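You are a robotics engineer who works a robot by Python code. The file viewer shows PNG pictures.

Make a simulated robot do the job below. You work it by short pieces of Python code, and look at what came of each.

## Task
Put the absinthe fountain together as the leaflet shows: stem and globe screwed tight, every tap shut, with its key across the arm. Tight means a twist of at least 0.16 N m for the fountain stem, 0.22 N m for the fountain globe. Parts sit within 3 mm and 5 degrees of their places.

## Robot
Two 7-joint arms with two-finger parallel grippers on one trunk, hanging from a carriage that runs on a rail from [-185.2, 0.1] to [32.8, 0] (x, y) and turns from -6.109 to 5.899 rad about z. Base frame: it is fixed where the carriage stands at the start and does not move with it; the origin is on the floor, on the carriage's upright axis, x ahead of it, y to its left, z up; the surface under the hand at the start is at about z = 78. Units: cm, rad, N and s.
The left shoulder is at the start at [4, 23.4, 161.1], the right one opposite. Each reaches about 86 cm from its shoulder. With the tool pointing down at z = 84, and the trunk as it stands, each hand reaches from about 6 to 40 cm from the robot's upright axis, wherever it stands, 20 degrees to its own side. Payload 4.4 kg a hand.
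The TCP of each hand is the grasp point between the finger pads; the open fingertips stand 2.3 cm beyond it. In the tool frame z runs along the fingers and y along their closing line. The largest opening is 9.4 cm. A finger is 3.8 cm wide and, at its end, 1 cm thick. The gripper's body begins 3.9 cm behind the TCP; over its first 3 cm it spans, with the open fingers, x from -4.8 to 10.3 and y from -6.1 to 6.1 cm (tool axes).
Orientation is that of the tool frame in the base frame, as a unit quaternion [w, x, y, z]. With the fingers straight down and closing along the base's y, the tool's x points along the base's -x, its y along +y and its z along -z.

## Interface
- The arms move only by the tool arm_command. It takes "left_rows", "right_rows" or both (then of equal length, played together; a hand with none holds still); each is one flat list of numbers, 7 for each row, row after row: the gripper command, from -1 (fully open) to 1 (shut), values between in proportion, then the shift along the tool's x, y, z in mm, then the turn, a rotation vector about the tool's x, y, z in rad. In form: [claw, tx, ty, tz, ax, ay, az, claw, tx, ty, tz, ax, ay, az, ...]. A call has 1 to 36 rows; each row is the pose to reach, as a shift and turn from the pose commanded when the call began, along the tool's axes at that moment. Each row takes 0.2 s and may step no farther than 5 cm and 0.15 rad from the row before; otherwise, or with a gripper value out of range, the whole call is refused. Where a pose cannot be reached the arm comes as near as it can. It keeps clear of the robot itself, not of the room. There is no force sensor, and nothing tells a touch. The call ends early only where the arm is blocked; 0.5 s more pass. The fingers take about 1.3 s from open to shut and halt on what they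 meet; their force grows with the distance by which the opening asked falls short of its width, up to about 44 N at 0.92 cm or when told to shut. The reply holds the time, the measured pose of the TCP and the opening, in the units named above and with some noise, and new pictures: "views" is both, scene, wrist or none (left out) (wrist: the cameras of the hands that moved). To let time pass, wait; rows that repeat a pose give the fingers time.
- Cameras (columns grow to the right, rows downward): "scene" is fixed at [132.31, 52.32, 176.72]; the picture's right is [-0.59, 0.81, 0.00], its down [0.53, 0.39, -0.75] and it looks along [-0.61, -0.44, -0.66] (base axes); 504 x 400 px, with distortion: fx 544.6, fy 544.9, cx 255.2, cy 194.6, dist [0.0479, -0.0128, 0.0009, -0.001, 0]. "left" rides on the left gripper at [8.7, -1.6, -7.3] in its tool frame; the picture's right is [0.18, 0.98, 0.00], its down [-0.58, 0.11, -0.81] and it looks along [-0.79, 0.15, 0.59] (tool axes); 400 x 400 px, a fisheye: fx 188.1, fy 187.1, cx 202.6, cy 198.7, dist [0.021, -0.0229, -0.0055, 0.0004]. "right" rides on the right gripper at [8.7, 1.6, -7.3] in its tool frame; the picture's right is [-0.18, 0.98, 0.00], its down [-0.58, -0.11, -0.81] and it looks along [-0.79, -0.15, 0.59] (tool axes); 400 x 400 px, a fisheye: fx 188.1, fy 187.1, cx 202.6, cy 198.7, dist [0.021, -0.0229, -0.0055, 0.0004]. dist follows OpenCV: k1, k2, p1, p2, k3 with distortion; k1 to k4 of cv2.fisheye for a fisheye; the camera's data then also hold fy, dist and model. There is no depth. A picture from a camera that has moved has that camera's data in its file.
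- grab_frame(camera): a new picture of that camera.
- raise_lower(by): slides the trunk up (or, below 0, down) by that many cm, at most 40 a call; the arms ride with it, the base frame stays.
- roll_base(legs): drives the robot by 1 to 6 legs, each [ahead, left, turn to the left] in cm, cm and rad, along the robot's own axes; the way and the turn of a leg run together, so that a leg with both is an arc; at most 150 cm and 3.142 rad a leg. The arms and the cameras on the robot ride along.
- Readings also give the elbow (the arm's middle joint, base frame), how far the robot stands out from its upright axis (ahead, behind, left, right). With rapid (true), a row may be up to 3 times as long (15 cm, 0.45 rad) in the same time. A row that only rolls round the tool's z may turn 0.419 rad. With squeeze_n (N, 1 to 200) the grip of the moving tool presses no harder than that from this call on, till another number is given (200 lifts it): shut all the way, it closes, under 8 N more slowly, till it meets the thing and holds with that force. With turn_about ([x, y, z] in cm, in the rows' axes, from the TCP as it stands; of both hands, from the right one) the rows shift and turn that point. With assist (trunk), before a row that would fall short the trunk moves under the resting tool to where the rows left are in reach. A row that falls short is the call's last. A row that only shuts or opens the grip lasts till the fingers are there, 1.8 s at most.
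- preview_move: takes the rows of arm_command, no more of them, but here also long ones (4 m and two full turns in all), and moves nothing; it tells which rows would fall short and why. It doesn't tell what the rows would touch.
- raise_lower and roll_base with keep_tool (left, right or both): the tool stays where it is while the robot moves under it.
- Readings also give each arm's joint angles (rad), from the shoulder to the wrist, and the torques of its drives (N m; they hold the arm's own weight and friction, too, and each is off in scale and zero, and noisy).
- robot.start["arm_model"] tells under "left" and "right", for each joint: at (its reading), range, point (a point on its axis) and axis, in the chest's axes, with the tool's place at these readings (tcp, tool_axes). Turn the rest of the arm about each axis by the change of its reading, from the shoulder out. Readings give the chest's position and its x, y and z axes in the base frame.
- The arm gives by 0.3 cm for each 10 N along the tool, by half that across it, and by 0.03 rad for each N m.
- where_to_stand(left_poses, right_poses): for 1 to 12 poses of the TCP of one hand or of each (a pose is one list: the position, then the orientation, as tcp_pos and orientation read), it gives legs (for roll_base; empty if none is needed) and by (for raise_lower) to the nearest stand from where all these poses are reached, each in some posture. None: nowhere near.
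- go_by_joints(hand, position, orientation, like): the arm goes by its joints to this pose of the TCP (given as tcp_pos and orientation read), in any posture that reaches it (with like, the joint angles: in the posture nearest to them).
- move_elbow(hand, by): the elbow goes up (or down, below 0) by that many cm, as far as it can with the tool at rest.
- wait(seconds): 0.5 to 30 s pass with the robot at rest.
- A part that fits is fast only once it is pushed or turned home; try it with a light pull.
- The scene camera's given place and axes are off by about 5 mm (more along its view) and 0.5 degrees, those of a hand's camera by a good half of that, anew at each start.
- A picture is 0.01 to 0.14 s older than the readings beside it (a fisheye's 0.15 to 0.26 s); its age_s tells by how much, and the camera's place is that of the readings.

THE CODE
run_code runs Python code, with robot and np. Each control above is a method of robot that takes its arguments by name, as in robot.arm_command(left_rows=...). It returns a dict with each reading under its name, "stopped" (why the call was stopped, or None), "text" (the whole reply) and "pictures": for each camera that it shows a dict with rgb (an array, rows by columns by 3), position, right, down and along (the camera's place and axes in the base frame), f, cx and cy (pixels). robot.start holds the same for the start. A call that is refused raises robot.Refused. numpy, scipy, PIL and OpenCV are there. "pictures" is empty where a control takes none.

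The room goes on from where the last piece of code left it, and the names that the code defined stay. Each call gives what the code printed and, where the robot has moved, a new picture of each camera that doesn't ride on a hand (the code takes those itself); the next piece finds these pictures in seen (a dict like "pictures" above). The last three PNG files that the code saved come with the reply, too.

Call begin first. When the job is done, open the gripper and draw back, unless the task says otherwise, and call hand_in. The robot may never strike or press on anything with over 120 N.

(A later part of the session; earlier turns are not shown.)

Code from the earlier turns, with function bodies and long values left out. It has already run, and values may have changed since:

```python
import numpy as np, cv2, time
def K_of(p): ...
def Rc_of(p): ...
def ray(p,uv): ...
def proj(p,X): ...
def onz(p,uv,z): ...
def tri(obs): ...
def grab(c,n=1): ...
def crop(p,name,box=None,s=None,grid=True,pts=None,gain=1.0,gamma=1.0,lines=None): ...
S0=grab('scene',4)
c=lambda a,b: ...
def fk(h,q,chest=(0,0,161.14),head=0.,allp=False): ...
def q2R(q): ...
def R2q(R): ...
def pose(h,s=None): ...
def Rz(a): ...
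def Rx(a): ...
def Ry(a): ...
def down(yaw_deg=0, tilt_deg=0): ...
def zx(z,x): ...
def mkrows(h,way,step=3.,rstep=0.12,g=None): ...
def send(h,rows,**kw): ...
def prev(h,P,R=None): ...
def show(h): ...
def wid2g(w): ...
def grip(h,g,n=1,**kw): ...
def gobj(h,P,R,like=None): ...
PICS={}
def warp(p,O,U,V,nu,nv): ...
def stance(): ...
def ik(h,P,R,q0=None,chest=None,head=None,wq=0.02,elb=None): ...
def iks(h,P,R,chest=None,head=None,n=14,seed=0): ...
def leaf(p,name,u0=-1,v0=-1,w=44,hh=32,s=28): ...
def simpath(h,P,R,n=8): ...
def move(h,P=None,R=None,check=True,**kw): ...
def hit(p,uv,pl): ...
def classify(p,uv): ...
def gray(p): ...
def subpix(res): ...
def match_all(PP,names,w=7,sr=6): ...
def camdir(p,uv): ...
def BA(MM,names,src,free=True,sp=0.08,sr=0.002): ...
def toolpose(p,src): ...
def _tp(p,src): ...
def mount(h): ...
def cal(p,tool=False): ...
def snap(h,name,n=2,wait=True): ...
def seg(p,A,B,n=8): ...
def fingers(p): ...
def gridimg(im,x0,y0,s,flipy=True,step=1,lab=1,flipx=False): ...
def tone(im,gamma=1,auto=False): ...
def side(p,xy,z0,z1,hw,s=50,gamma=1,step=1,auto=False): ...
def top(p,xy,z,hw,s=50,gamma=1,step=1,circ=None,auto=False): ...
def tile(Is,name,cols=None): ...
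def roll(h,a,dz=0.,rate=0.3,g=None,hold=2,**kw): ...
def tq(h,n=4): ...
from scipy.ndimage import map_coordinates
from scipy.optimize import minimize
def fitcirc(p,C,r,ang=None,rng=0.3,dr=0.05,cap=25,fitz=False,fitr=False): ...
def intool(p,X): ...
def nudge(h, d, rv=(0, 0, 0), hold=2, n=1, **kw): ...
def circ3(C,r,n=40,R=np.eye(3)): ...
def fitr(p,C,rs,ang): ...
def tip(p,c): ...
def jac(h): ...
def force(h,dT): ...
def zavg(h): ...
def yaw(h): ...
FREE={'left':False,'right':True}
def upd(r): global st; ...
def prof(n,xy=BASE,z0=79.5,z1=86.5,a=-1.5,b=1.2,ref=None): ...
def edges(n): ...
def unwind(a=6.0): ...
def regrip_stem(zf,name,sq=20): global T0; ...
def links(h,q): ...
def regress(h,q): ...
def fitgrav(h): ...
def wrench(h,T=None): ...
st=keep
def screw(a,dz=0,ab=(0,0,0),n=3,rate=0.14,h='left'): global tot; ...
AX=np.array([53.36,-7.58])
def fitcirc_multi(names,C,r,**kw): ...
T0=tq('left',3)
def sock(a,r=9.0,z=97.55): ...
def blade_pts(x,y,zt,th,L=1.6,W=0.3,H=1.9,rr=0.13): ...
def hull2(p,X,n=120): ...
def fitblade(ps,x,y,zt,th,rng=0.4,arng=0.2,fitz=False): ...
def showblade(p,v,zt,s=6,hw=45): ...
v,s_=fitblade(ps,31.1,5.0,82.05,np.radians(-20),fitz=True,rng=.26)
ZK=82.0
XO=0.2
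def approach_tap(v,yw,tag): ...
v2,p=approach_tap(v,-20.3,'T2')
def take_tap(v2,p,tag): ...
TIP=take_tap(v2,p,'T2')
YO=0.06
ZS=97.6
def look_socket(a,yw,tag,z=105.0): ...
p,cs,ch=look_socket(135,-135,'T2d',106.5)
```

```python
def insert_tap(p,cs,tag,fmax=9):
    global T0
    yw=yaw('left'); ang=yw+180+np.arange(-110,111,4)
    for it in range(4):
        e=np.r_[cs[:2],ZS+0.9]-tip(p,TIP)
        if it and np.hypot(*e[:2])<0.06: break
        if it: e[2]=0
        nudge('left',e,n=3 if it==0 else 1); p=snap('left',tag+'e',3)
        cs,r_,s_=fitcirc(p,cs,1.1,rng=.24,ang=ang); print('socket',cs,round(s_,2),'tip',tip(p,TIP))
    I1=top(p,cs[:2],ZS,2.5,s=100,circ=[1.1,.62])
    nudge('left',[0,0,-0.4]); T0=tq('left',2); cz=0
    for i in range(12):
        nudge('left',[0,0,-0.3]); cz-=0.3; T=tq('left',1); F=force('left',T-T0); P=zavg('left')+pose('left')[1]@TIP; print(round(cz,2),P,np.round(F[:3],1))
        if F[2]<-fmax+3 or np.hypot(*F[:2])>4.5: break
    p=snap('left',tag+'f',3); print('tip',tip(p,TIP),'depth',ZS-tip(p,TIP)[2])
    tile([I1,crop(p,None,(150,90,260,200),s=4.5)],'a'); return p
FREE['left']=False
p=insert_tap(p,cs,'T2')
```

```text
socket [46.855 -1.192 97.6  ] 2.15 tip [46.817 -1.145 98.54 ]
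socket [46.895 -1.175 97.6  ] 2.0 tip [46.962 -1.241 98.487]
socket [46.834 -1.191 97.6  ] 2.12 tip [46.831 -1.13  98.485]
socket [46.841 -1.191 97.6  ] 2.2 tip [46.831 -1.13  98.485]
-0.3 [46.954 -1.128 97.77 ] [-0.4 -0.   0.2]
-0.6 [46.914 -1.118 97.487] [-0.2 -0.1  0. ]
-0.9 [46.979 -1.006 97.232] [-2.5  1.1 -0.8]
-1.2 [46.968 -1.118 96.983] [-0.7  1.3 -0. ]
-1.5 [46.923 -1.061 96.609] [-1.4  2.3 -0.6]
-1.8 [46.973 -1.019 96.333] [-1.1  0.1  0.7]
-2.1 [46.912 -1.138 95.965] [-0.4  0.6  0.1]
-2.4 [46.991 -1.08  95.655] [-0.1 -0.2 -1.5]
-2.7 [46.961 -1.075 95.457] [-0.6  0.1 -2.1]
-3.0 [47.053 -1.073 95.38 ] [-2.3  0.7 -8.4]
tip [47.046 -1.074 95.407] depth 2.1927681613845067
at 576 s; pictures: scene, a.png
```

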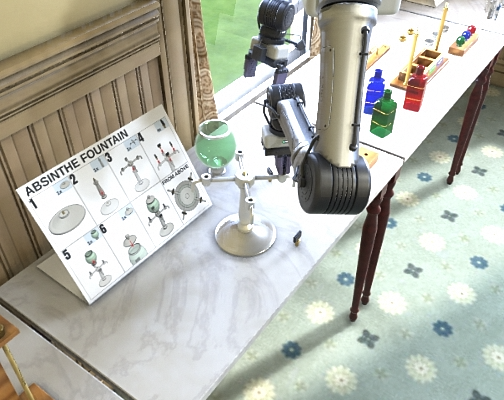

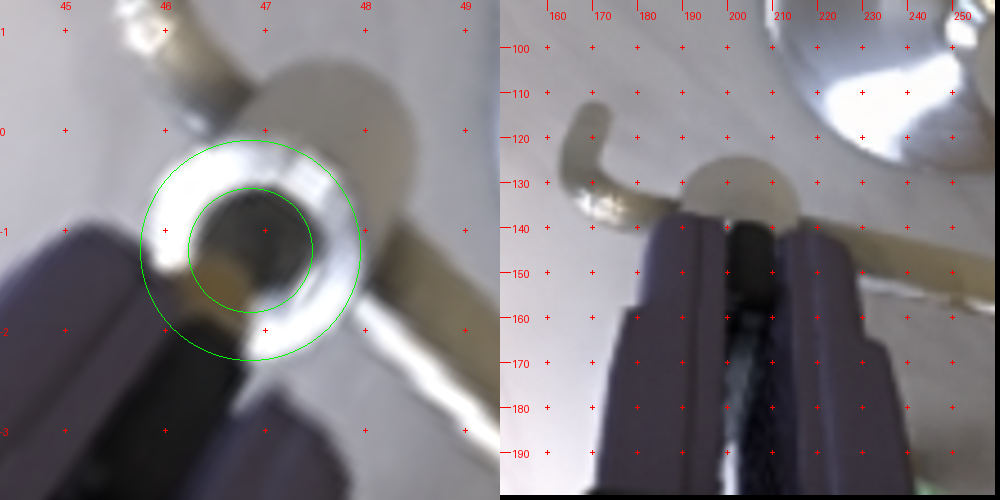

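```python
nudge('left',[0,0,0.3]); print(force('left',tq('left',2)-T0))
grip('left',wid2g(3.0)); FREE['left']=True
p1=snap('left','T2g',3)
nudge('left',[0,0,5],n=3); p=snap('left','T2h',3)
v3,s_=fitblade([p],*cs[:2],100.05,np.radians(45),rng=.26,arng=.1); print(v3,np.degrees(v3[2]),s_)
I=showblade(p,v3,100.05,5,50)
move('left',[47,5,108],down(-110,20),fix=False)
move('left',[46,5,103.5],down(-90,35),fix=False); p2=snap('left','T2i',3); tq('left',1)
v4,s_=fitblade([p,p2],*v3[:2],100.05,v3[2],rng=.13,arng=0,fitz=True); print(v4,np.degrees(v4[2]),s_)
tile([I,side(p2,v4[:2],94,101,3,s=90,step=.5)],'a')
```

```text
[-2.22   1.819 -1.358  0.042 -0.007  0.011]
left width 2.98
[47.135 -1.205  0.779] 44.610915711073766 0.33036941289901733
Traceback (most recent call last):
  File "code67", line 8, in <module>
    move('left',[47,5,108],down(-110,20),fix=False)
    ~~~~^^^^^^^^^^^^^^^^^^^^^^^^^^^^^^^^^^^^^^^^^^^
  File "code14", line 14, in move
    if ymin<-36 or emax>0.3: raise RuntimeError(f'check: elbow y {ymin:.1f} ik err {emax:.2f} q {o[-1][0]}')
                             ^^^^^^^^^^^^^^^^^^^^^^^^^^^^^^^^^^^^^^^^^^^^^^^^^^^^^^^^^^^^^^^^^^^^^^^^^^^^^^^
RuntimeError: check: elbow y 23.8 ik err 0.61 q [ 0.156  1.    -1.738  2.493 -0.206 -1.202  0.675]
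at 580 s; pictures: scene
```

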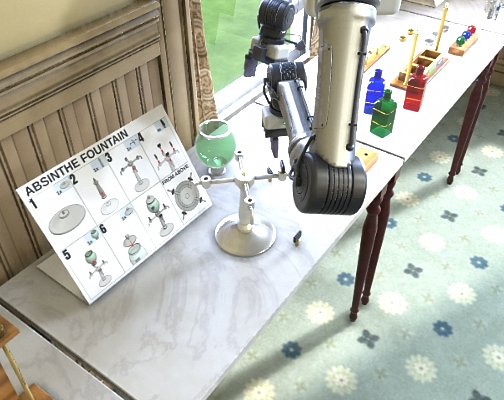

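```python
upd(robot.raise_lower(by=7))
move('left',[46,4,108],down(-110,20),fix=False)
move('left',[45.5,3,104.5],down(-75,33),fix=False); p2=snap('left','T2i',3); tq('left',1)
v4,s_=fitblade([p,p2],*v3[:2],100.05,v3[2],rng=.13,arng=0,fitz=True); print(v4,np.degrees(v4[2]),s_)
tile([I,side(p2,v4[:2],94,101,3,s=90,step=.5)],'a')
```

```text
left P [ 46.16   3.73 107.86] z [-0.122 -0.318 -0.94 ] x [ 0.328  0.881 -0.34 ] w 2.98 q [-0.175, 0.897, -1.344, 2.281, -0.141, -1.052, 0.44] elb [69.13, 32.05, 132.77] t7 -0.05
   err 0.34 0.009 out [27.1, 15.8, 58.0, 55.7]
left P [ 45.4    3.17 104.51] z [ 0.152 -0.524 -0.838] x [-0.218  0.809 -0.546] w 2.98 q [-0.49, 0.731, -1.107, 2.091, -0.714, -0.932, 1.121] elb [60.46, 36.35, 130.99] t7 -0.06
   err 0.2 0.012 out [27.1, 15.8, 54.1, 55.7]
[47.143 -1.24   0.81  99.984] 46.3936385396014 0.35998982191085815
at 587 s; pictures: scene, a.png
```

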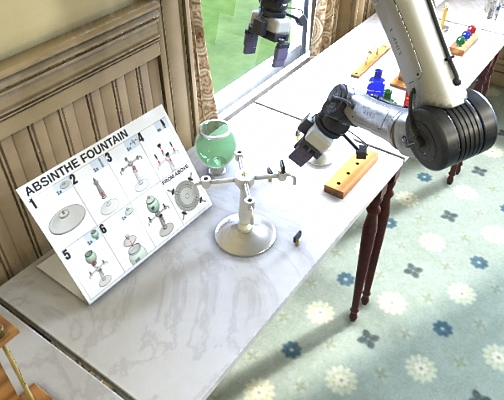

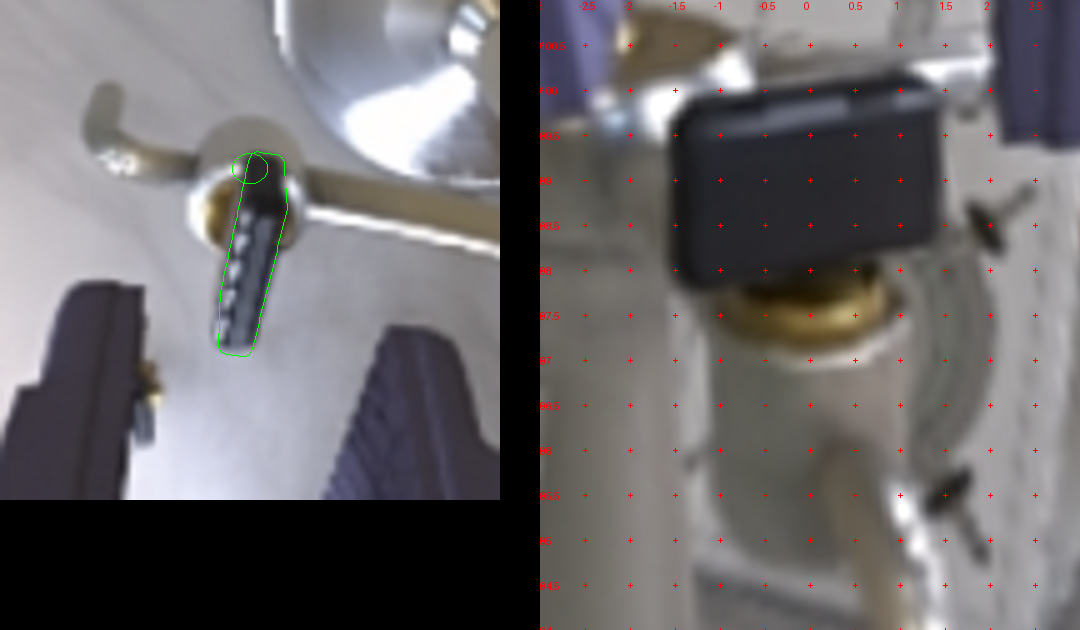

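```python
move('left',[50,-3,107],down(-90,0),fix=False,quiet=True)
grip('left',wid2g(7.5))
move('left',[*AX,103],down(-90,0),quiet=True); p=snap('left','C1',3)
ch,r_,s_=fitcirc(p,[*AX,97.68],2.11); print(ch,s_,intool(p,ch))
c1,_,s1=fitcirc(p,sock(45,z=ZS),1.1,rng=.48); d=c1-ch; print(c1,s1,np.degrees(np.arctan2(d[1],d[0])),yaw('left'))
for it in range(4):
    e=np.r_[ch[:2],98.15]-tip(p,[0,0.06,0])
    if it and np.hypot(*e[:2])<0.07: break
    nudge('left',e,n=4 if it==0 else 1); p=snap('left','C2',2); ch,r_,s_=fitcirc(p,[*ch[:2],97.68],2.11,rng=.2); print(ch,round(s_,2),intool(p,ch))
print(wrench('left',tq('left',2)))
crop(p,'a',(40,40,370,240),s=3)
```

```text
left P [ 50.26  -2.82 107.01] z [ 0.001 -0.001 -1.   ] x [ 0.008  1.    -0.001] w 2.98 q [-0.077, 0.656, -1.119, 2.189, 0.197, -1.552, 0.515] elb [65.58, 25.71, 126.89] t7 0.03
   err 0.32 0.009 out [27.1, 15.8, 51.8, 55.7]
left width 7.53
[53.408 -7.609 97.68 ] 1.2813116312026978 [-0.24   0.103  5.407]
[60.043 -1.265 97.6  ] 1.5512124300003052 43.714946906003085 -89.83883569898383
[53.461 -7.678 97.68 ] 1.56 [0.007 0.104 0.385]
[-0.242 -0.075 -0.637  0.017 -0.069  0.02 ]
at 596 s; pictures: scene, a.png
```

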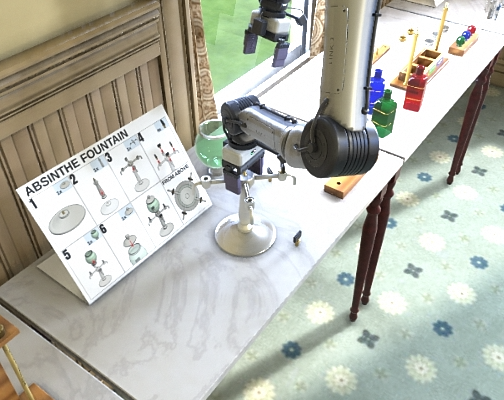

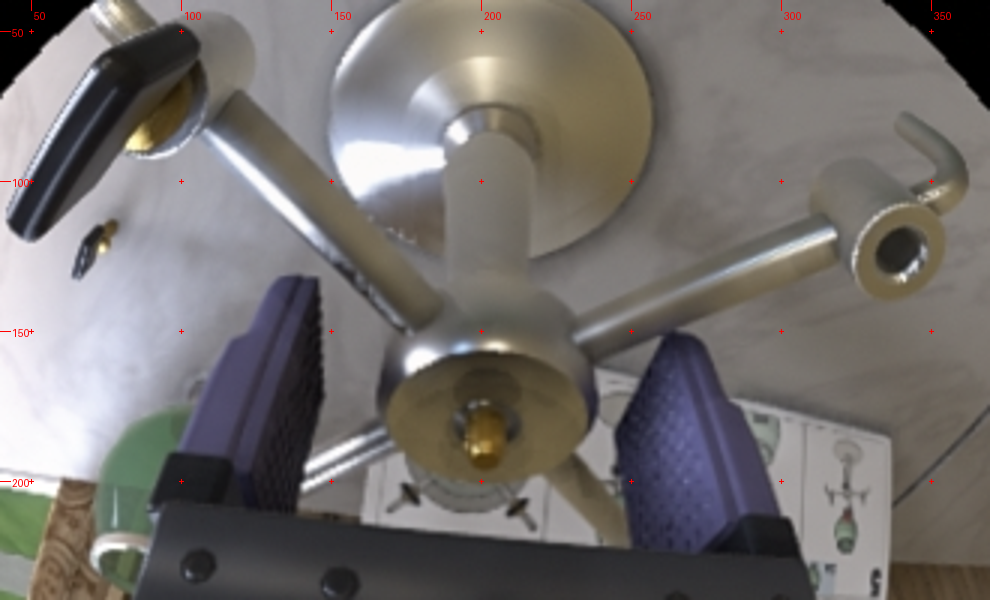

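```python
grip('left',wid2g(5.8)); FREE['left']=False
roll('left',-np.radians(22),rate=0.05); print(wrench('left',tq('left',2)))
roll('left',np.radians(3.5),rate=0.05)
grip('left',wid2g(7.5)); FREE['left']=True
nudge('left',[0,0,7],n=4); p=snap('left','C3',3)
ch,r_,s_=fitcirc(p,[*AX,97.68],2.11); print(ch,s_)
c1,_,s1=fitcirc(p,sock(63,z=ZS),1.1,rng=.8); d=c1-ch; print(c1,s1,np.degrees(np.arctan2(d[1],d[0])),yaw('left'))
tile([top(p,AX,ZS,13,s=35,step=2)],'a')
```

```text
left width 5.84
[-0.35  -0.075 -0.468  0.023 -0.069  0.014]
left width 7.55
[53.419 -7.556 97.68 ] 1.185876727104187
[57.602  0.545 97.6  ] 1.4550154209136963 62.689609990509545 -71.19580787556173
at 604 s; pictures: scene, a.png
```

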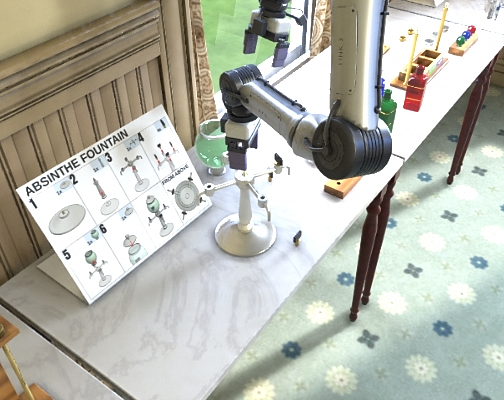

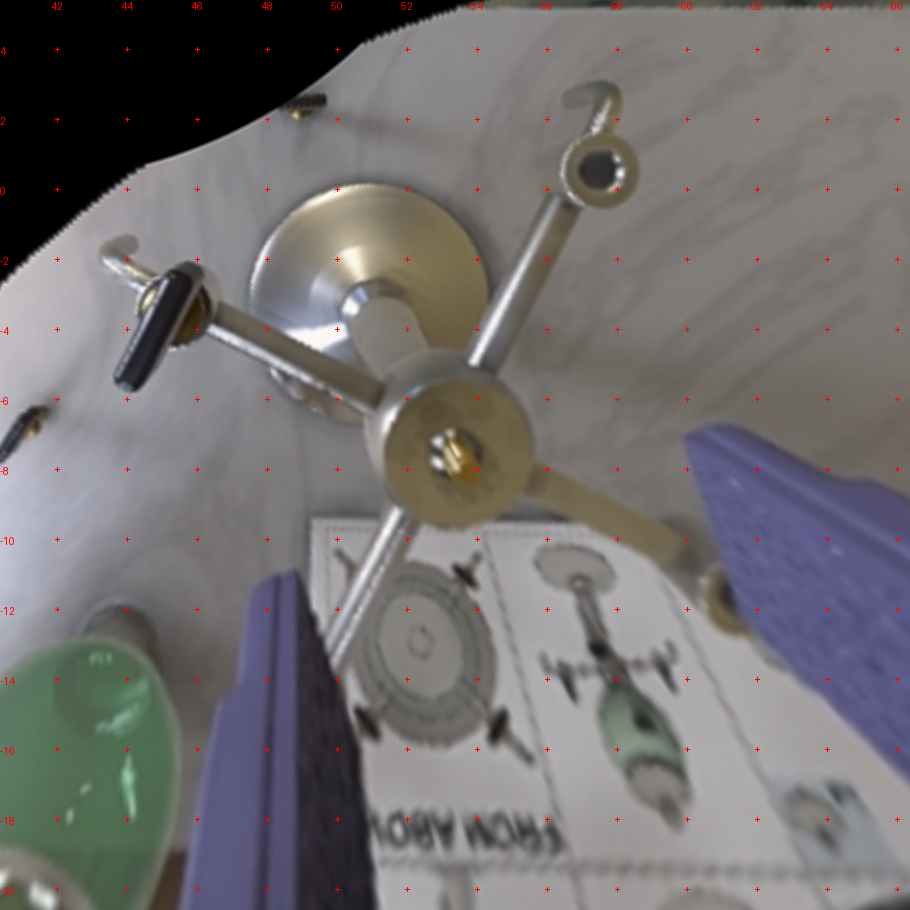

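```python
ps=[cal(n) for n in ['L13','L15','L10','L9']]
v1,s_=fitblade(ps[:1],48.5,5.2,ZK,0.1,rng=.9,arng=.3); v1,s_=fitblade(ps,*v1[:2],ZK,v1[2],rng=.26,arng=.1); print(v1,np.degrees(v1[2]),s_)
ps3=[cal(n) for n in ['L15','L22','L62']]
X3,e=tri([(cal('L15'),(166.5,154)),(cal('L62'),(83,110))]); print(X3,e)
v3,s_=fitblade(ps3[:1],*X3[:2],ZK,np.radians(50),rng=.65,arng=.3); v3,s_=fitblade([ps3[0],ps3[2]],*v3[:2],ZK,v3[2],rng=.26,arng=.1); print(v3,np.degrees(v3[2]),s_)
tile([showblade(p,v1,ZK,5,25) for p in ps]+[showblade(p,v3,ZK,5,25) for p in ps3],'a',4)
P,R,pts,ax=fk('left',PICS['L0']['q'],np.array(PICS['L0']['chest']),0,True)
Rw=zx(ax[5],[0,0,1]); L=[proj(S0,circ3(pts[5]+ax[5]*d,4.2,R=Rw)) for d in(-4.5,4.5)]+[proj(S0,circ3(P+[0,0,z],r)) for z,r in [(10.7,4)]]
crop(S0,'b',(280,20,380,160),s=6,lines=L)
```

```text
[48.873  5.155  0.027] 1.5294282835759856 0.42692577838897705
[ 31.943 -14.797  81.39 ] [array([-0.4,  0.6]), array([ 0.3, -0.6])]
[ 31.856 -14.841   0.977] 55.99485142217693 0.45819181203842163
at 604 s; pictures: a.png, b.png
```

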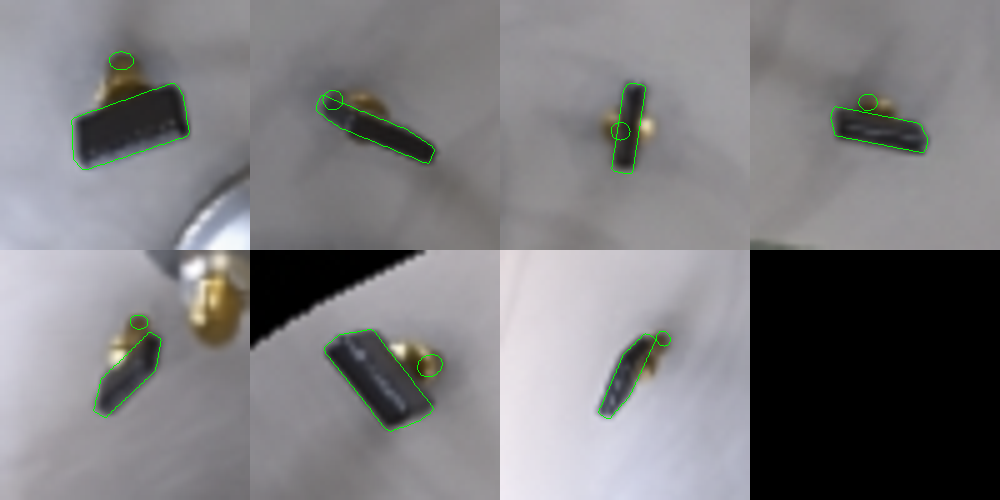

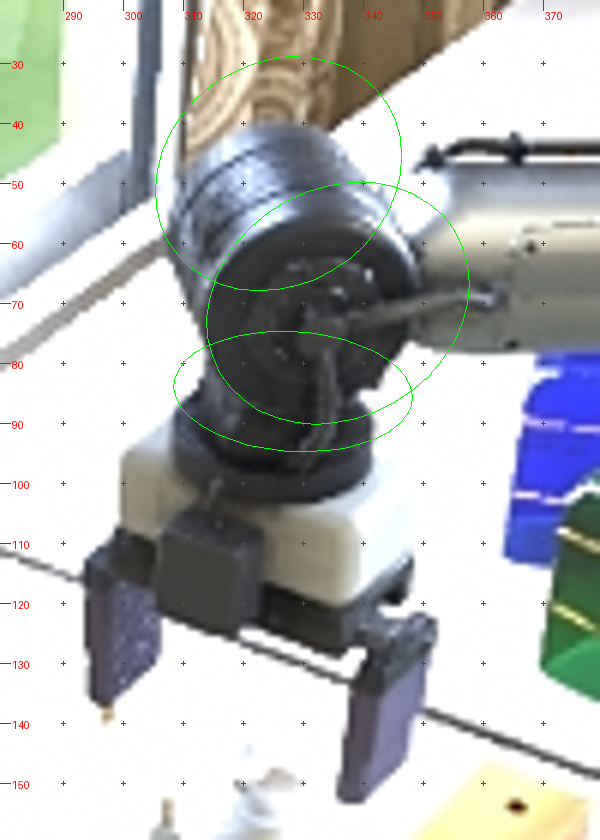

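```python
def approach_tap(v,yw,tag):
    if abs(st['left_gripper_width']-3)>0.4: grip('left',wid2g(3.0))
    R=down(yw,0); off=R@np.array([XO,YO,0])
    move('left',np.r_[v[:2],86.0]-off,R,quiet=True); p=snap('left',tag+'a',3)
    v2,s_=fitblade([p],*v[:2],ZK,v[2],rng=.39,arng=.1); print('at 86:',v2,np.degrees(v2[2]),s_,intool(p,[*v2[:2],ZK]))
    tile([showblade(p,v2,ZK,5,60)],'a')
    assert s_>0.25 and np.linalg.norm(v2[:2]-v[:2])<0.5
    for it in range(5):
        e=np.r_[v2[:2],82.9]-off-p['TP'][0]
        if it and abs((R.T@e)[1])<0.06 and abs((R.T@e)[0])<0.12 and abs(e[2])<0.1: break
        da=(np.degrees(v2[2])-yaw('left')+90)%180-90
        nudge('left',e*(1 if it==0 else 0.8),rv=(0,0,np.radians(da) if it==0 else 0),n=3 if it==0 else 1); p=snap('left',tag+'b',3)
        v2,s_=fitblade([p],*v2[:2],ZK,v2[2],rng=.13,arng=.0); print(v2,np.degrees(v2[2]),round(s_,2),intool(p,[*v2[:2],ZK]),yaw('left'))
    tile([showblade(cal(tag+'a'),v2,ZK,5,60),showblade(p,v2,ZK,5,60)],'a')
    return v2,p
grip('left',wid2g(3.0))
move('left',[49,12,106],down(-20,0),fix=False)
move('left',[49,12,88],down(1.5,0),fix=False); tq('left',1)
move('left',[49,5.2,88],down(1.5,0),fix=False)
v2,p=approach_tap(v1,1.5,'T1')
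```

```text
left width 3.03
left P [ 49.15  12.   106.28] z [ 0.001  0.004 -1.   ] x [-0.939  0.344  0.001] w 3.03 q [-0.733, 0.754, -0.696, 2.264, -0.042, -1.271, 1.522] elb [58.09, 40.48, 134.97] t7 -0.02
   err 0.32 0.005 out [27.1, 21.0, 55.7, 55.7]
left P [49.15 12.07 88.  ] z [ 0.    -0.004 -1.   ] x [-0.999 -0.032  0.   ] w 3.03 q [-0.588, 0.459, -0.625, 1.576, -0.035, -0.845, 1.695] elb [51.4, 34.38, 127.95] t7 -0.01
   err 0.17 0.007 out [27.1, 21.3, 46.6, 55.7]
left P [48.89  5.34 87.86] z [-0.002 -0.002 -1.   ] x [-1.    -0.02   0.002] w 3.03 q [-0.475, 0.375, -0.658, 1.557, -0.026, -0.958, 1.665] elb [50.77, 30.22, 125.55] t7 0.0
   err 0.23 0.007 out [27.1, 18.4, 43.6, 55.7]
left P [49.14  4.89 85.76] z [ 0.006  0.004 -1.   ] x [-1.    -0.028 -0.006] w 3.03 q [-0.438, 0.335, -0.656, 1.454, -0.037, -0.913, 1.663] elb [50.21, 28.58, 124.37] t7 -0.02
   err 0.33 0.007 out [27.1, 17.4, 42.1, 55.7]
at 86: [48.866  5.179  0.039] 2.2398292726558324 0.4508518874645233 [0.195 0.326 3.799]
[48.87   5.157  0.033] 1.8746855863919702 0.41 [0.163 0.242 0.956] 2.1760880402988563
[48.861  5.225  0.032] 1.858689020448555 0.43 [0.255 0.048 0.842] 2.1760880402988563
at 617 s; pictures: scene, a.png
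```

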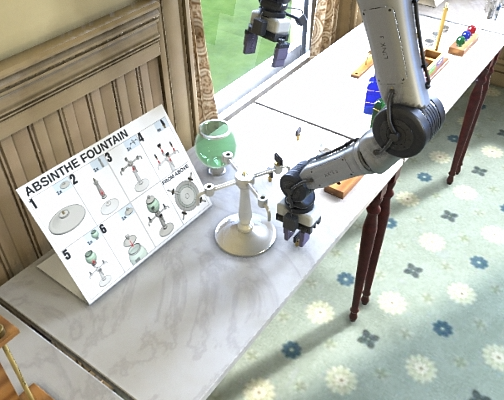

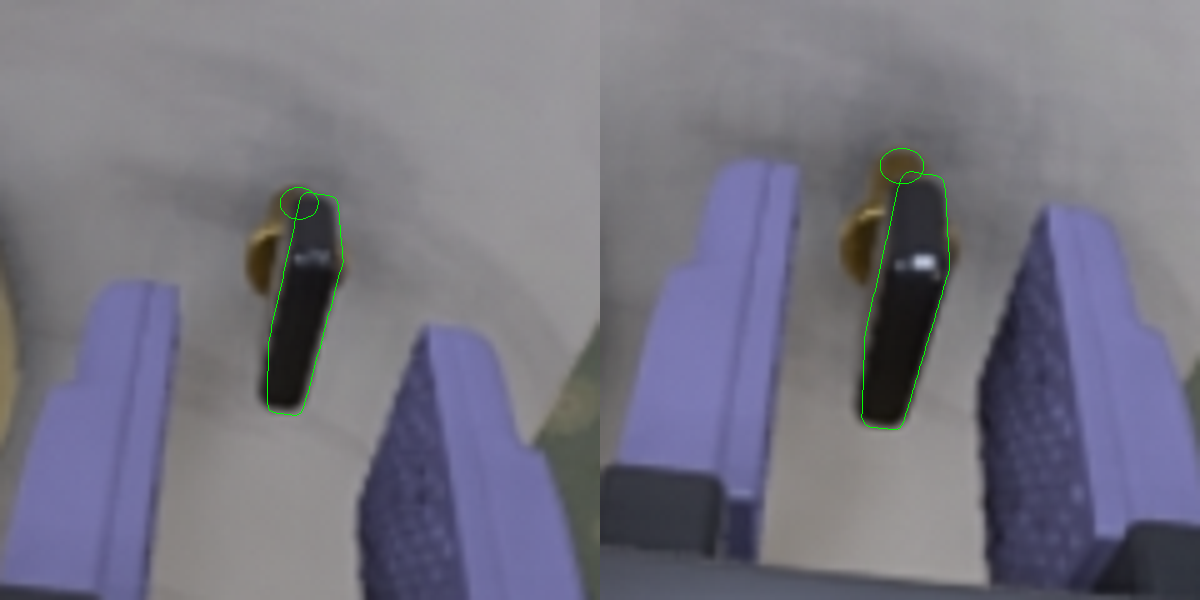

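```python
def take_tap(v2,p,tag):
    k=intool(p,[*v2[:2],ZK]); FREE['left']=False
    grip('left',1,squeeze_n=5); upd(robot.wait(seconds=1)); grip('left',1,squeeze_n=30)
    assert 0.55<st['left_gripper_width']<0.8
    nudge('left',[0,0,4],n=4); p2=snap('left',tag+'c',3); pt=cal(tag+'c',True)
    tipc=np.array([k[0],0.04,k[2]+4.22]); print('tip in tool',tipc,st['left_gripper_width'])
    tile([crop(q,None,(170,100,235,190),s=6,lines=[proj(pt,circ3(tipc,.35)),proj(pt,circ3(tipc-[0,0,.2],.5))]) for q in (p,p2)],'b')
    return tipc
TIP=take_tap(v2,p,'T1')
move('left',[49,12,88],down(1.5,0),fix=False,quiet=True)
move('left',[50,11,108],down(-20,0),fix=False,quiet=True)
move('left',[58,-6,108],down(-90,0),fix=False,quiet=True)
p,cs,ch=look_socket(-27.3,-117.3,'T1d',106.5)
tile([top(p,cs[:2],ZS,2.5,s=100,circ=[1.1,.62]),crop(p,None,(50,30,300,220),s=2.6)],'a')
```

```text
left width 0.73
left width 0.69
tip in tool [0.255 0.04  5.062] 0.69
left P [ 50.49  11.06 108.13] z [-0.003 -0.004 -1.   ] x [-0.939  0.344  0.001] w 0.69 q [-0.717, 0.782, -0.672, 2.321, 0.007, -1.311, 1.513] elb [59.33, 40.45, 135.59] t7 0.01
   err 0.51 0.005 out [27.1, 20.1, 56.5, 55.7]
socket [ 60.931 -12.049  97.6  ] 1.18 inner [ 61.12 -11.87  97.6 ] 0.61 hub [53.374 -7.476 97.7  ] 1.34 r 8.832330078462999 ang -31.180610926009223 in tool [-0.275 -0.039  8.992]
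at 633 s; pictures: scene, b.png, a.png
```

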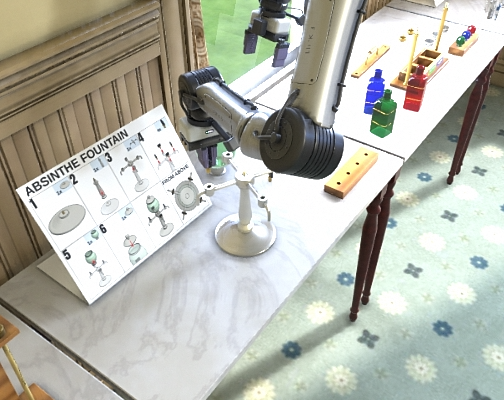

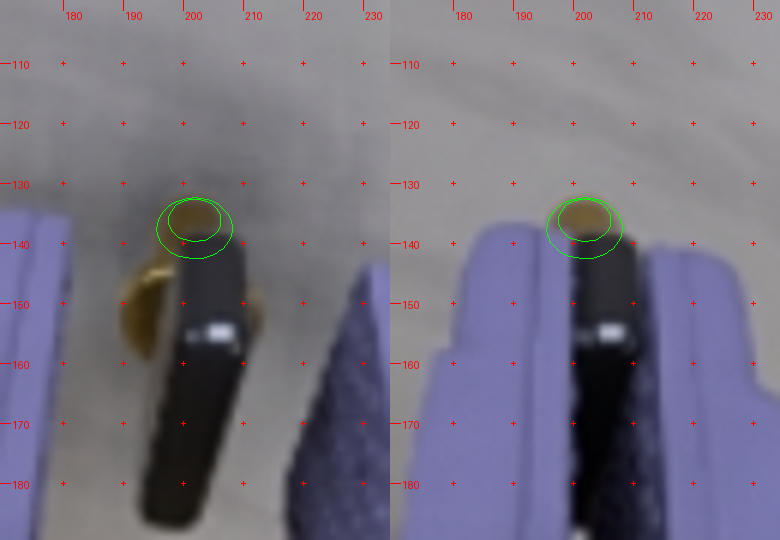

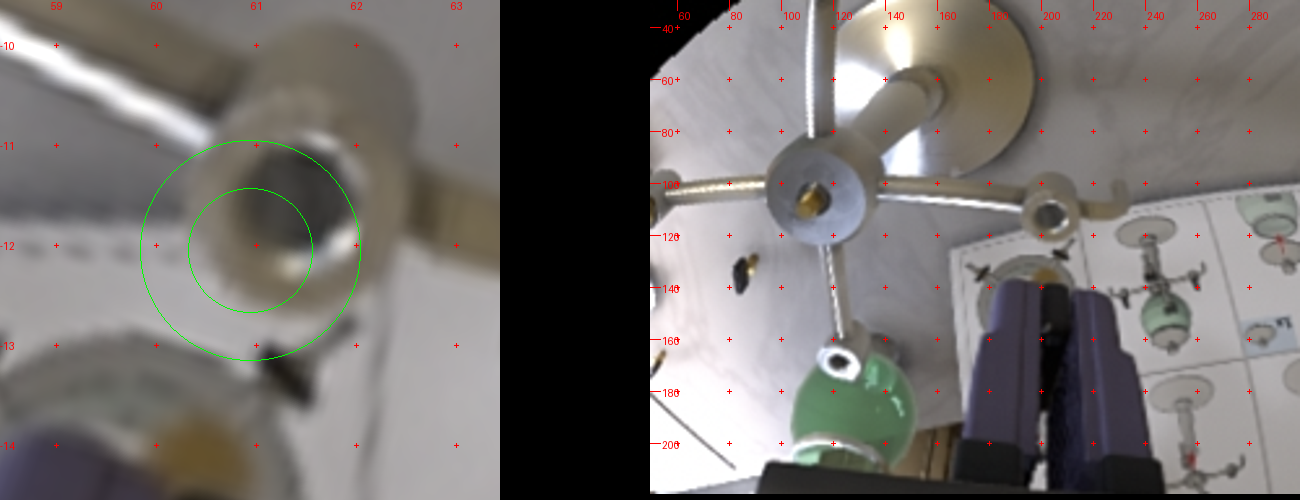

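```python
def fitsock(p,C,rng=0.2,ang=None,angin=None):
    im=cv2.GaussianBlur(p['rgb'].astype(np.float32),(0,0),0.6)
    def U(ang):
        a=np.linspace(0,2*np.pi,72,endpoint=False) if ang is None else np.radians(ang); return np.c_[np.cos(a),np.sin(a),0*a]
    Uo,Ui=U(ang),U(angin)
    def samp(X):
        uv=proj(p,X); return np.stack([map_coordinates(im[...,k],[uv[:,1],uv[:,0]],order=1,mode='nearest') for k in range(3)],1)
    def sc(c):
        go=np.linalg.norm(samp(c+Uo*1.06)-samp(c+Uo*1.16),axis=1)
        gi=(samp(c+Ui*0.65)-samp(c+Ui*0.53)).mean(1)
        return np.mean(np.log1p(go/8))*0.6+np.mean(np.log1p(np.clip(gi,0,None)/5))
    C=np.array(C,float); b=max((sc(C+[x,y,0]),x,y) for x in np.arange(-rng,rng+1e-6,0.04) for y in np.arange(-rng,rng+1e-6,0.04))
    s=minimize(lambda x:-sc(C+[x[0],x[1],0]),b[1:],method='Nelder-Mead',options=dict(xatol=1e-3,fatol=1e-5,initial_simplex=np.vstack([b[1:],b[1:]+0.02*np.eye(2)])))
    return C+[*s.x,0],-s.fun
def look_socket(a,yw,tag,z=106.5):
    S=sock(a,z=ZS); R=down(yw,0)
    move('left',np.r_[S[:2],z]-R@np.array([TIP[0],TIP[1],0]),R,quiet=True); p=snap('left',tag,3)
    c_,s_=fitsock(p,S,.4); ch,_,sh=fitcirc(p,[*AX,97.7],2.11)
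    d=c_-ch; print('socket',c_,round(s_,2),'hub',ch,round(sh,2),'r',np.hypot(*d[:2]),'ang',np.degrees(np.arctan2(d[1],d[0])),'in tool',intool(p,c_),'yaw',yaw('left'))
    return p,c_,ch
def hover_tap(p,cs,tag):
    I0=top(p,cs[:2],ZS,2,s=100,circ=[1.11,.6])
    yw=yaw('left'); ang=yw+180+np.arange(-105,106,4)
    for it in range(4):
        e=np.r_[cs[:2],ZS+1.2]-tip(p,TIP)
        if it and np.hypot(*e[:2])<0.075: break
        if it: e[2]=0; e*=0.8
        nudge('left',e,n=3 if it==0 else 1); p=snap('left',tag+'e',3)
        cs,s_=fitsock(p,cs,.16,ang,ang); print('socket',cs,round(s_,2),'tip',tip(p,TIP))
    tile([I0,top(p,cs[:2],ZS,2,s=100,circ=[1.11,.6])],'a'); return p,cs
def push_tap(tag,fmax=7):
    global T0
    nudge('left',[0,0,-0.7],n=2); T0=tq('left',2); cz=0
    for i in range(12):
        nudge('left',[0,0,-0.3]); cz-=0.3; T=tq('left',1); F=force('left',T-T0); P=zavg('left')+pose('left')[1]@TIP; print(round(cz,2),P,np.round(F[:3],1))
        if F[2]<-fmax or np.hypot(*F[:2])>4.5: break
    p=snap('left',tag+'f',3); dep=ZS-tip(p,TIP)[2]; print('tip',tip(p,TIP),'depth',dep)
    crop(p,'a',(130,70,280,200),s=4.5); return p,dep
cs,s_=fitsock(p,sock(-27.3,z=ZS),.4); d=cs-ch; print(cs,s_,np.degrees(np.arctan2(d[1],d[0])),yaw('left'))
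p,cs=hover_tap(p,cs,'T1')
```

```text
[ 61.352 -11.543  97.6  ] 2.528918743133545 -27.00983720346597 -117.48308224492479
socket [ 61.283 -11.604  97.6  ] 2.64 tip [ 61.226 -11.633  98.712]
at 634 s; pictures: scene, a.png
```

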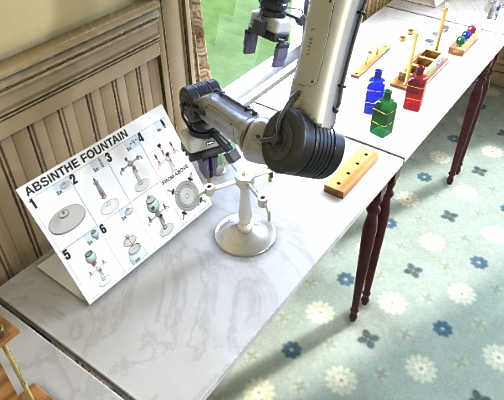

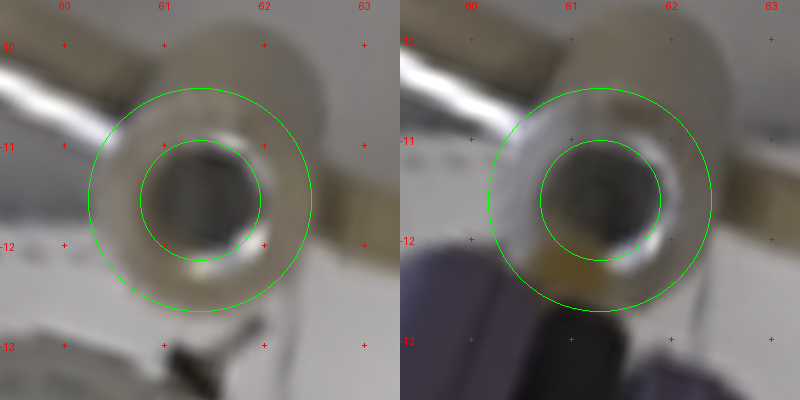

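```python
nudge('left',[0.06,0.02,0])
p,dep=push_tap('T1')
def release_tap(cs,tag):
    nudge('left',[0,0,0.3]); grip('left',wid2g(3.0)); FREE['left']=True
    nudge('left',[0,0,5.5],n=3); p=snap('left',tag+'h',3)
    v,s_=fitblade([p],*cs[:2],100.0,np.radians(yaw('left')),rng=.26,arng=.1); print('key',v,np.degrees(v[2]),s_)
    tile([showblade(p,v,100.0,6,50)],'b'); return v
if dep>1.85: release_tap(cs,'T1')
```

```text
-0.3 [ 61.456 -11.593  97.671] [-0.4 -0.7  0.1]
-0.6 [ 61.353 -11.592  97.366] [-0.4 -0.7 -0.5]
-0.9 [ 61.446 -11.66   97.074] [-0.3 -0.7 -0.4]
-1.2 [ 61.441 -11.604  96.835] [-0.6 -0.6 -0.2]
-1.5 [ 61.465 -11.618  96.509] [-0.1 -0.6 -0.4]
-1.8 [ 61.495 -11.665  96.254] [-0.3 -0.7 -0.5]
-2.1 [ 61.395 -11.601  95.84 ] [-0.2 -0.1 -0.1]
-2.4 [ 61.524 -11.645  95.645] [-0.4 -0.7 -2. ]
-2.7 [ 61.443 -11.76   95.414] [ 0.5 -3.2 -5.6]
-3.0 [ 61.405 -11.724  95.378] [ 0.9 -1.5 -8.2]
tip [ 61.402 -11.712  95.363] depth 2.236792897290144
left width 2.97
key [ 61.347 -11.734  -2.031] -116.3587123338677 0.37166517972946167
at 653 s; pictures: scene, a.png, b.png
```

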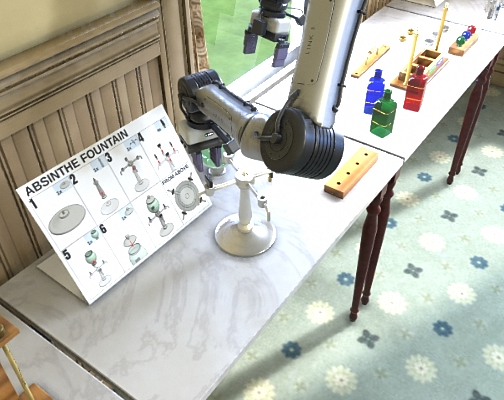

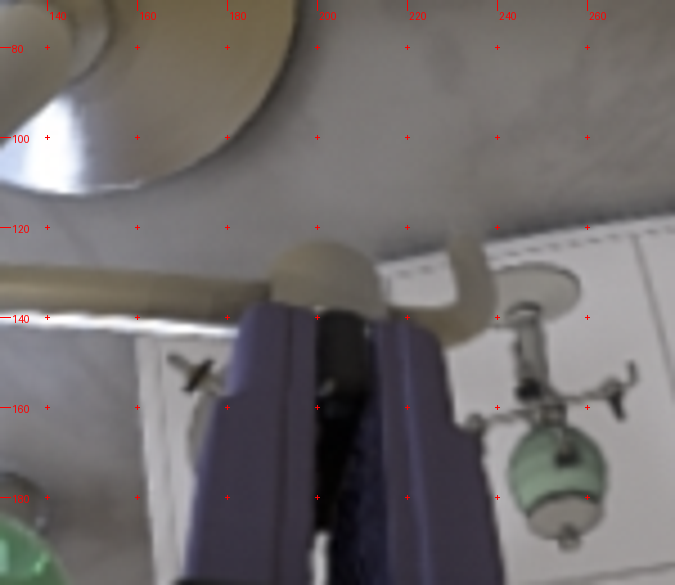

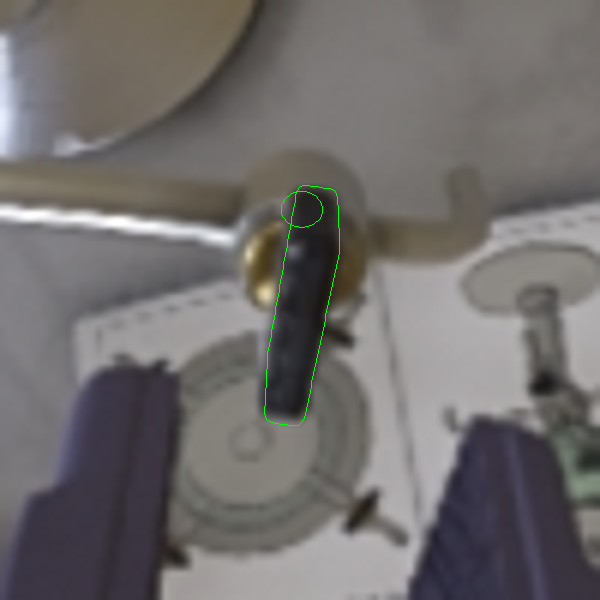

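```python
for P,R in [([11,-19.5,103],down(-30,0)),([11,-19.5,90],down(-30,0))]: print(simpath('right',np.array(P,float),R)[-1])
move('right',[13,-20,104],down(-20,0),fix=False)
upd(robot.raise_lower(by=-0.1)) if False else None
snap('right','R23',3); tq('right',1)
for P,R in [([32,-14.8,107],down(-124,0)),([32,-14.8,83],down(-124,0))]: print(simpath('left',np.array(P,float),R)[-1])
tile([top(cal('R23'),[12,-17],82,14,s=30,step=2)],'a')
```

```text
(array([-0.795,  0.78 , -0.559,  2.151,  0.043, -1.102,  0.542]), 1.4967869922231818e-06, array([-16.623, -19.891, 136.699]))
(array([-0.606,  0.595, -0.633,  1.66 ,  0.046, -0.84 ,  0.447]), 3.1746780595848784e-06, array([-11.065, -17.678, 130.267]))
right P [ 12.94 -19.93 104.21] z [ 0.006 -0.001 -1.   ] x [-0.939  0.343 -0.006] w 9.39 q [-0.723, 0.801, -0.628, 2.196, 0.049, -1.169, 0.419] elb [-15.64, -21.8, 135.95] t7 -0.15
   err 0.23 0.006 out [34.7, 19.8, 52.4, 57.2]
(array([ 0.123,  0.115, -1.442,  1.836,  0.139, -1.736,  0.185]), 2.4374753710527215e-06, array([ 54.596,   8.721, 120.88 ]))
(array([ 0.084, -0.129, -1.403,  0.771,  0.077, -0.914,  0.078]), 1.7310969768129527e-05, array([ 46.657,   4.05 , 121.54 ]))
at 655 s; pictures: scene, a.png
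```

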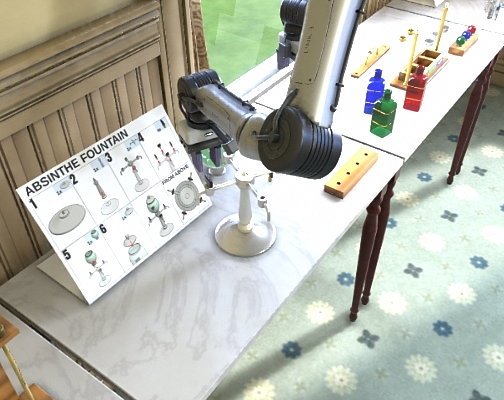

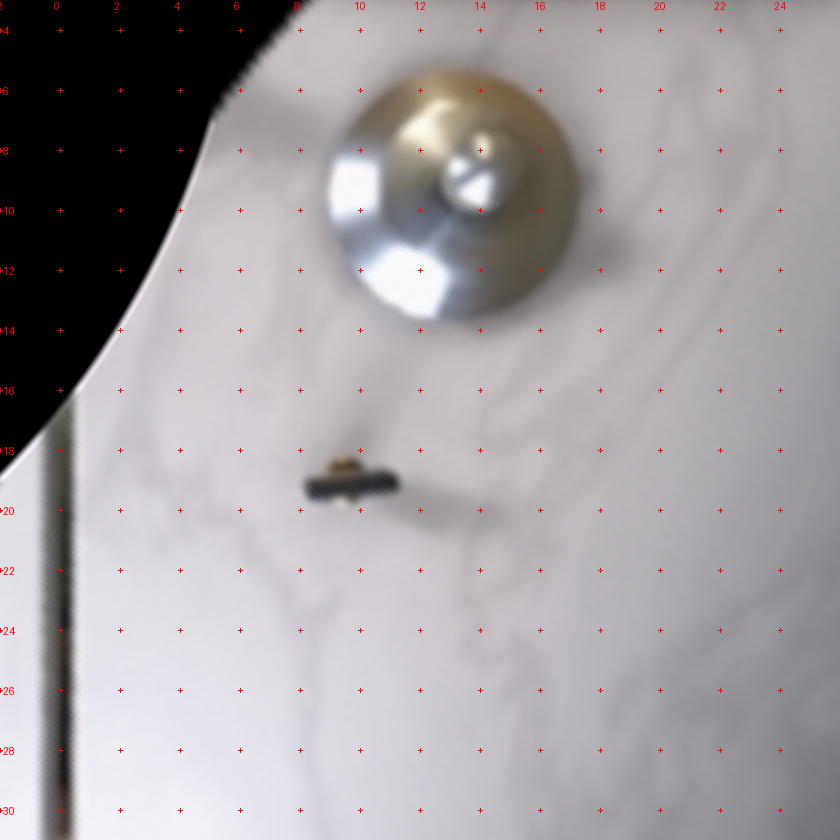

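```python
move('left',[55,-10,107],down(-120,0),fix=False,quiet=True)
move('left',[32,-14.8,107],down(-124,0),fix=False)
move('left',[32,-14.8,89],down(-124,0),fix=False); tq('left',1)
v3=np.array([31.86,-14.84,np.radians(56)])
v2,p=approach_tap(v3,-124,'T3')
```

```text
left P [ 32.01 -14.96 106.58] z [-0.002 -0.001 -1.   ] x [ 0.556  0.831 -0.002] w 2.97 q [0.105, 0.115, -1.424, 1.827, 0.119, -1.728, 0.168] elb [54.47, 8.93, 120.7] t7 -0.03
   err 0.45 0.004 out [27.1, 19.8, 30.9, 57.2]
left P [ 32.19 -14.71  88.99] z [-0.002 -0.001 -1.   ] x [ 0.556  0.831 -0.002] w 2.97 q [0.089, 0.01, -1.442, 1.162, 0.094, -1.164, 0.127] elb [50.84, 7.22, 120.75] t7 -0.02
   err 0.21 0.004 out [27.1, 19.8, 29.3, 57.2]
at 86: [ 31.796 -14.824   0.98 ] 56.1661045581388 0.4583701491355896 [0.201 0.11  3.975]
[ 31.893 -14.862   0.99 ] 56.73696362415018 0.46 [0.28  0.239 1.069] -123.79338347174873
[ 31.772 -14.868   0.99 ] 56.7426939271111 0.47 [0.148 0.109 0.937] -123.79338347174873
at 667 s; pictures: scene, a.png
```

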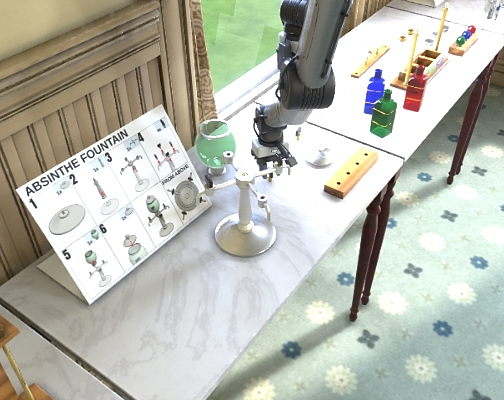

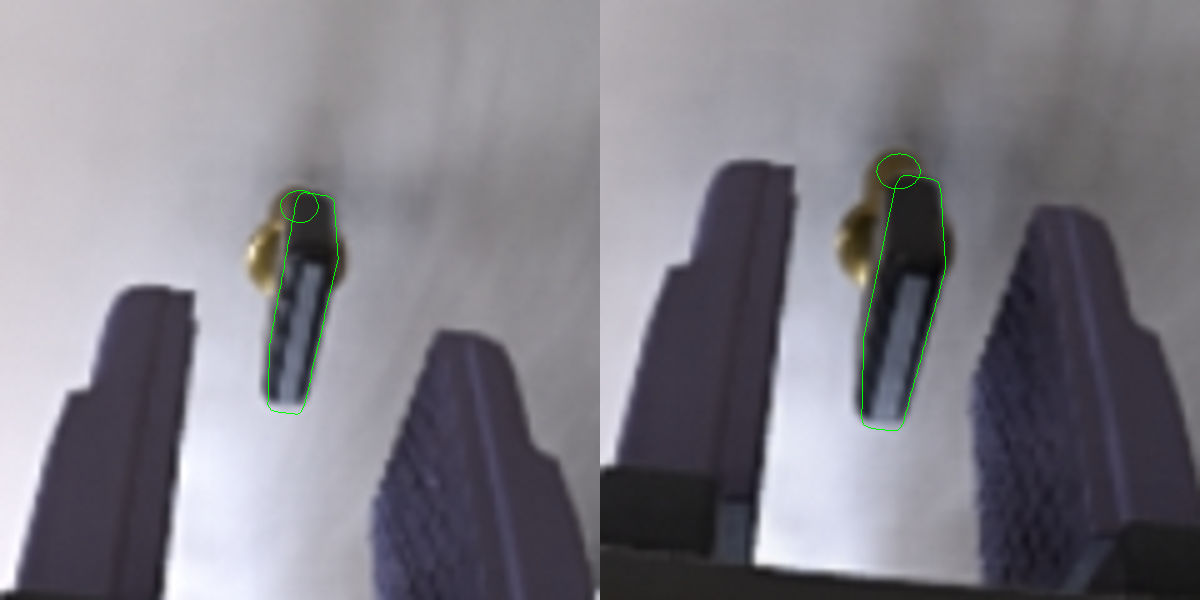

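```python
TIP=take_tap(v2,p,'T3')
move('left',[32,-14.8,108],down(-124,0),fix=False,quiet=True)
move('left',[55,-2,108],down(-40,0),fix=False,quiet=True)
p,cs,ch=look_socket(62.7,-27.3,'T3d')
p,cs=hover_tap(p,cs,'T3')
```

```text
left width 0.77
left width 0.69
tip in tool [0.148 0.04  5.157] 0.68
socket [57.511  0.485 97.6  ] 2.24 hub [53.42  -7.547 97.7  ] 1.1 r 9.014004551453663 ang 63.01093625059721 in tool [0.287 0.079 8.948] yaw -27.29458171134182
socket [57.615  0.395 97.6  ] 2.2 tip [57.384  0.565 98.585]
socket [57.495  0.326 97.6  ] 2.15 tip [57.61   0.373 98.584]
socket [57.645  0.373 97.6  ] 2.17 tip [57.567  0.296 98.735]
socket [57.452  0.346 97.6  ] 2.15 tip [57.613  0.419 98.597]
at 688 s; pictures: scene, b.png, a.png
```

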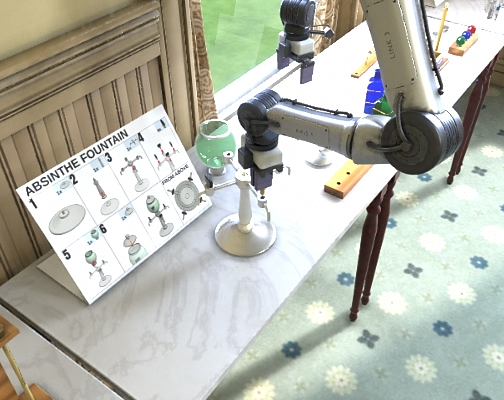

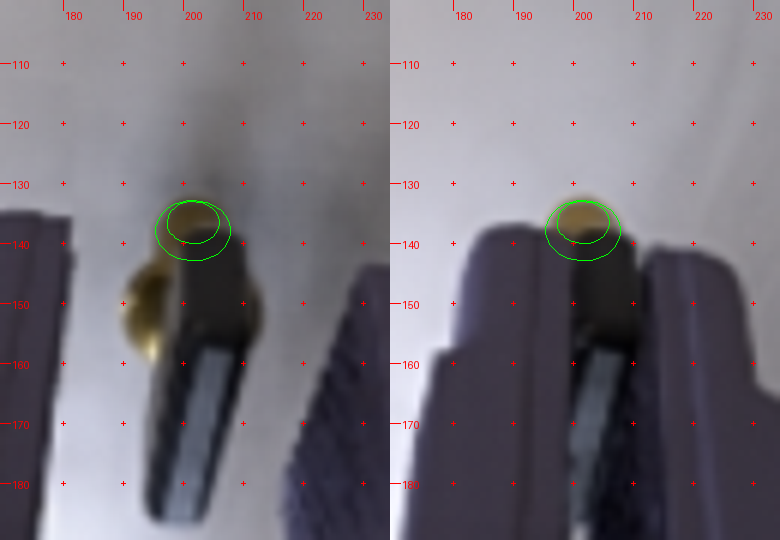

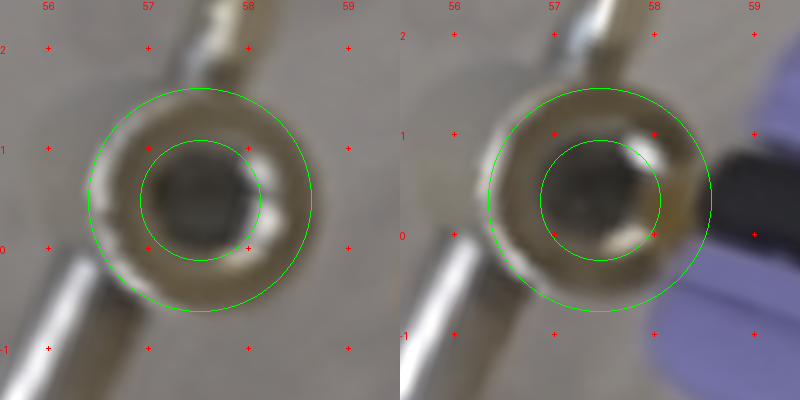

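```python
nudge('left',[-0.1,-0.02,0])
p,dep=push_tap('T3')
if dep>1.85: release_tap(cs,'T3')
```

```text
-0.3 [57.526  0.361 97.566] [-0.2 -0.3 -0.3]
-0.6 [57.577  0.303 97.328] [-0.3 -0.4 -0.6]
-0.9 [57.573  0.367 97.039] [-0.1 -1.1 -0.9]
-1.2 [57.545  0.393 96.757] [-0.6 -1.   0.2]
-1.5 [57.523  0.407 96.508] [-0.4  0.1  0.2]
-1.8 [57.547  0.382 96.17 ] [-0.2 -0.6  0.2]
-2.1 [57.519  0.367 95.867] [-0.2 -0.4 -0.4]
-2.4 [57.614  0.354 95.61 ] [-0.5 -1.9 -2.4]
-2.7 [57.523  0.391 95.359] [-0.6 -1.9 -4.4]
-3.0 [57.504  0.396 95.315] [ -0.9  -4.2 -12.7]
tip [57.5    0.397 95.335] depth 2.2646485931856972
left width 2.99
key [57.414  0.436 -0.49 ] -28.075358702161488 0.4527663290500641
at 706 s; pictures: scene, a.png, b.png
```

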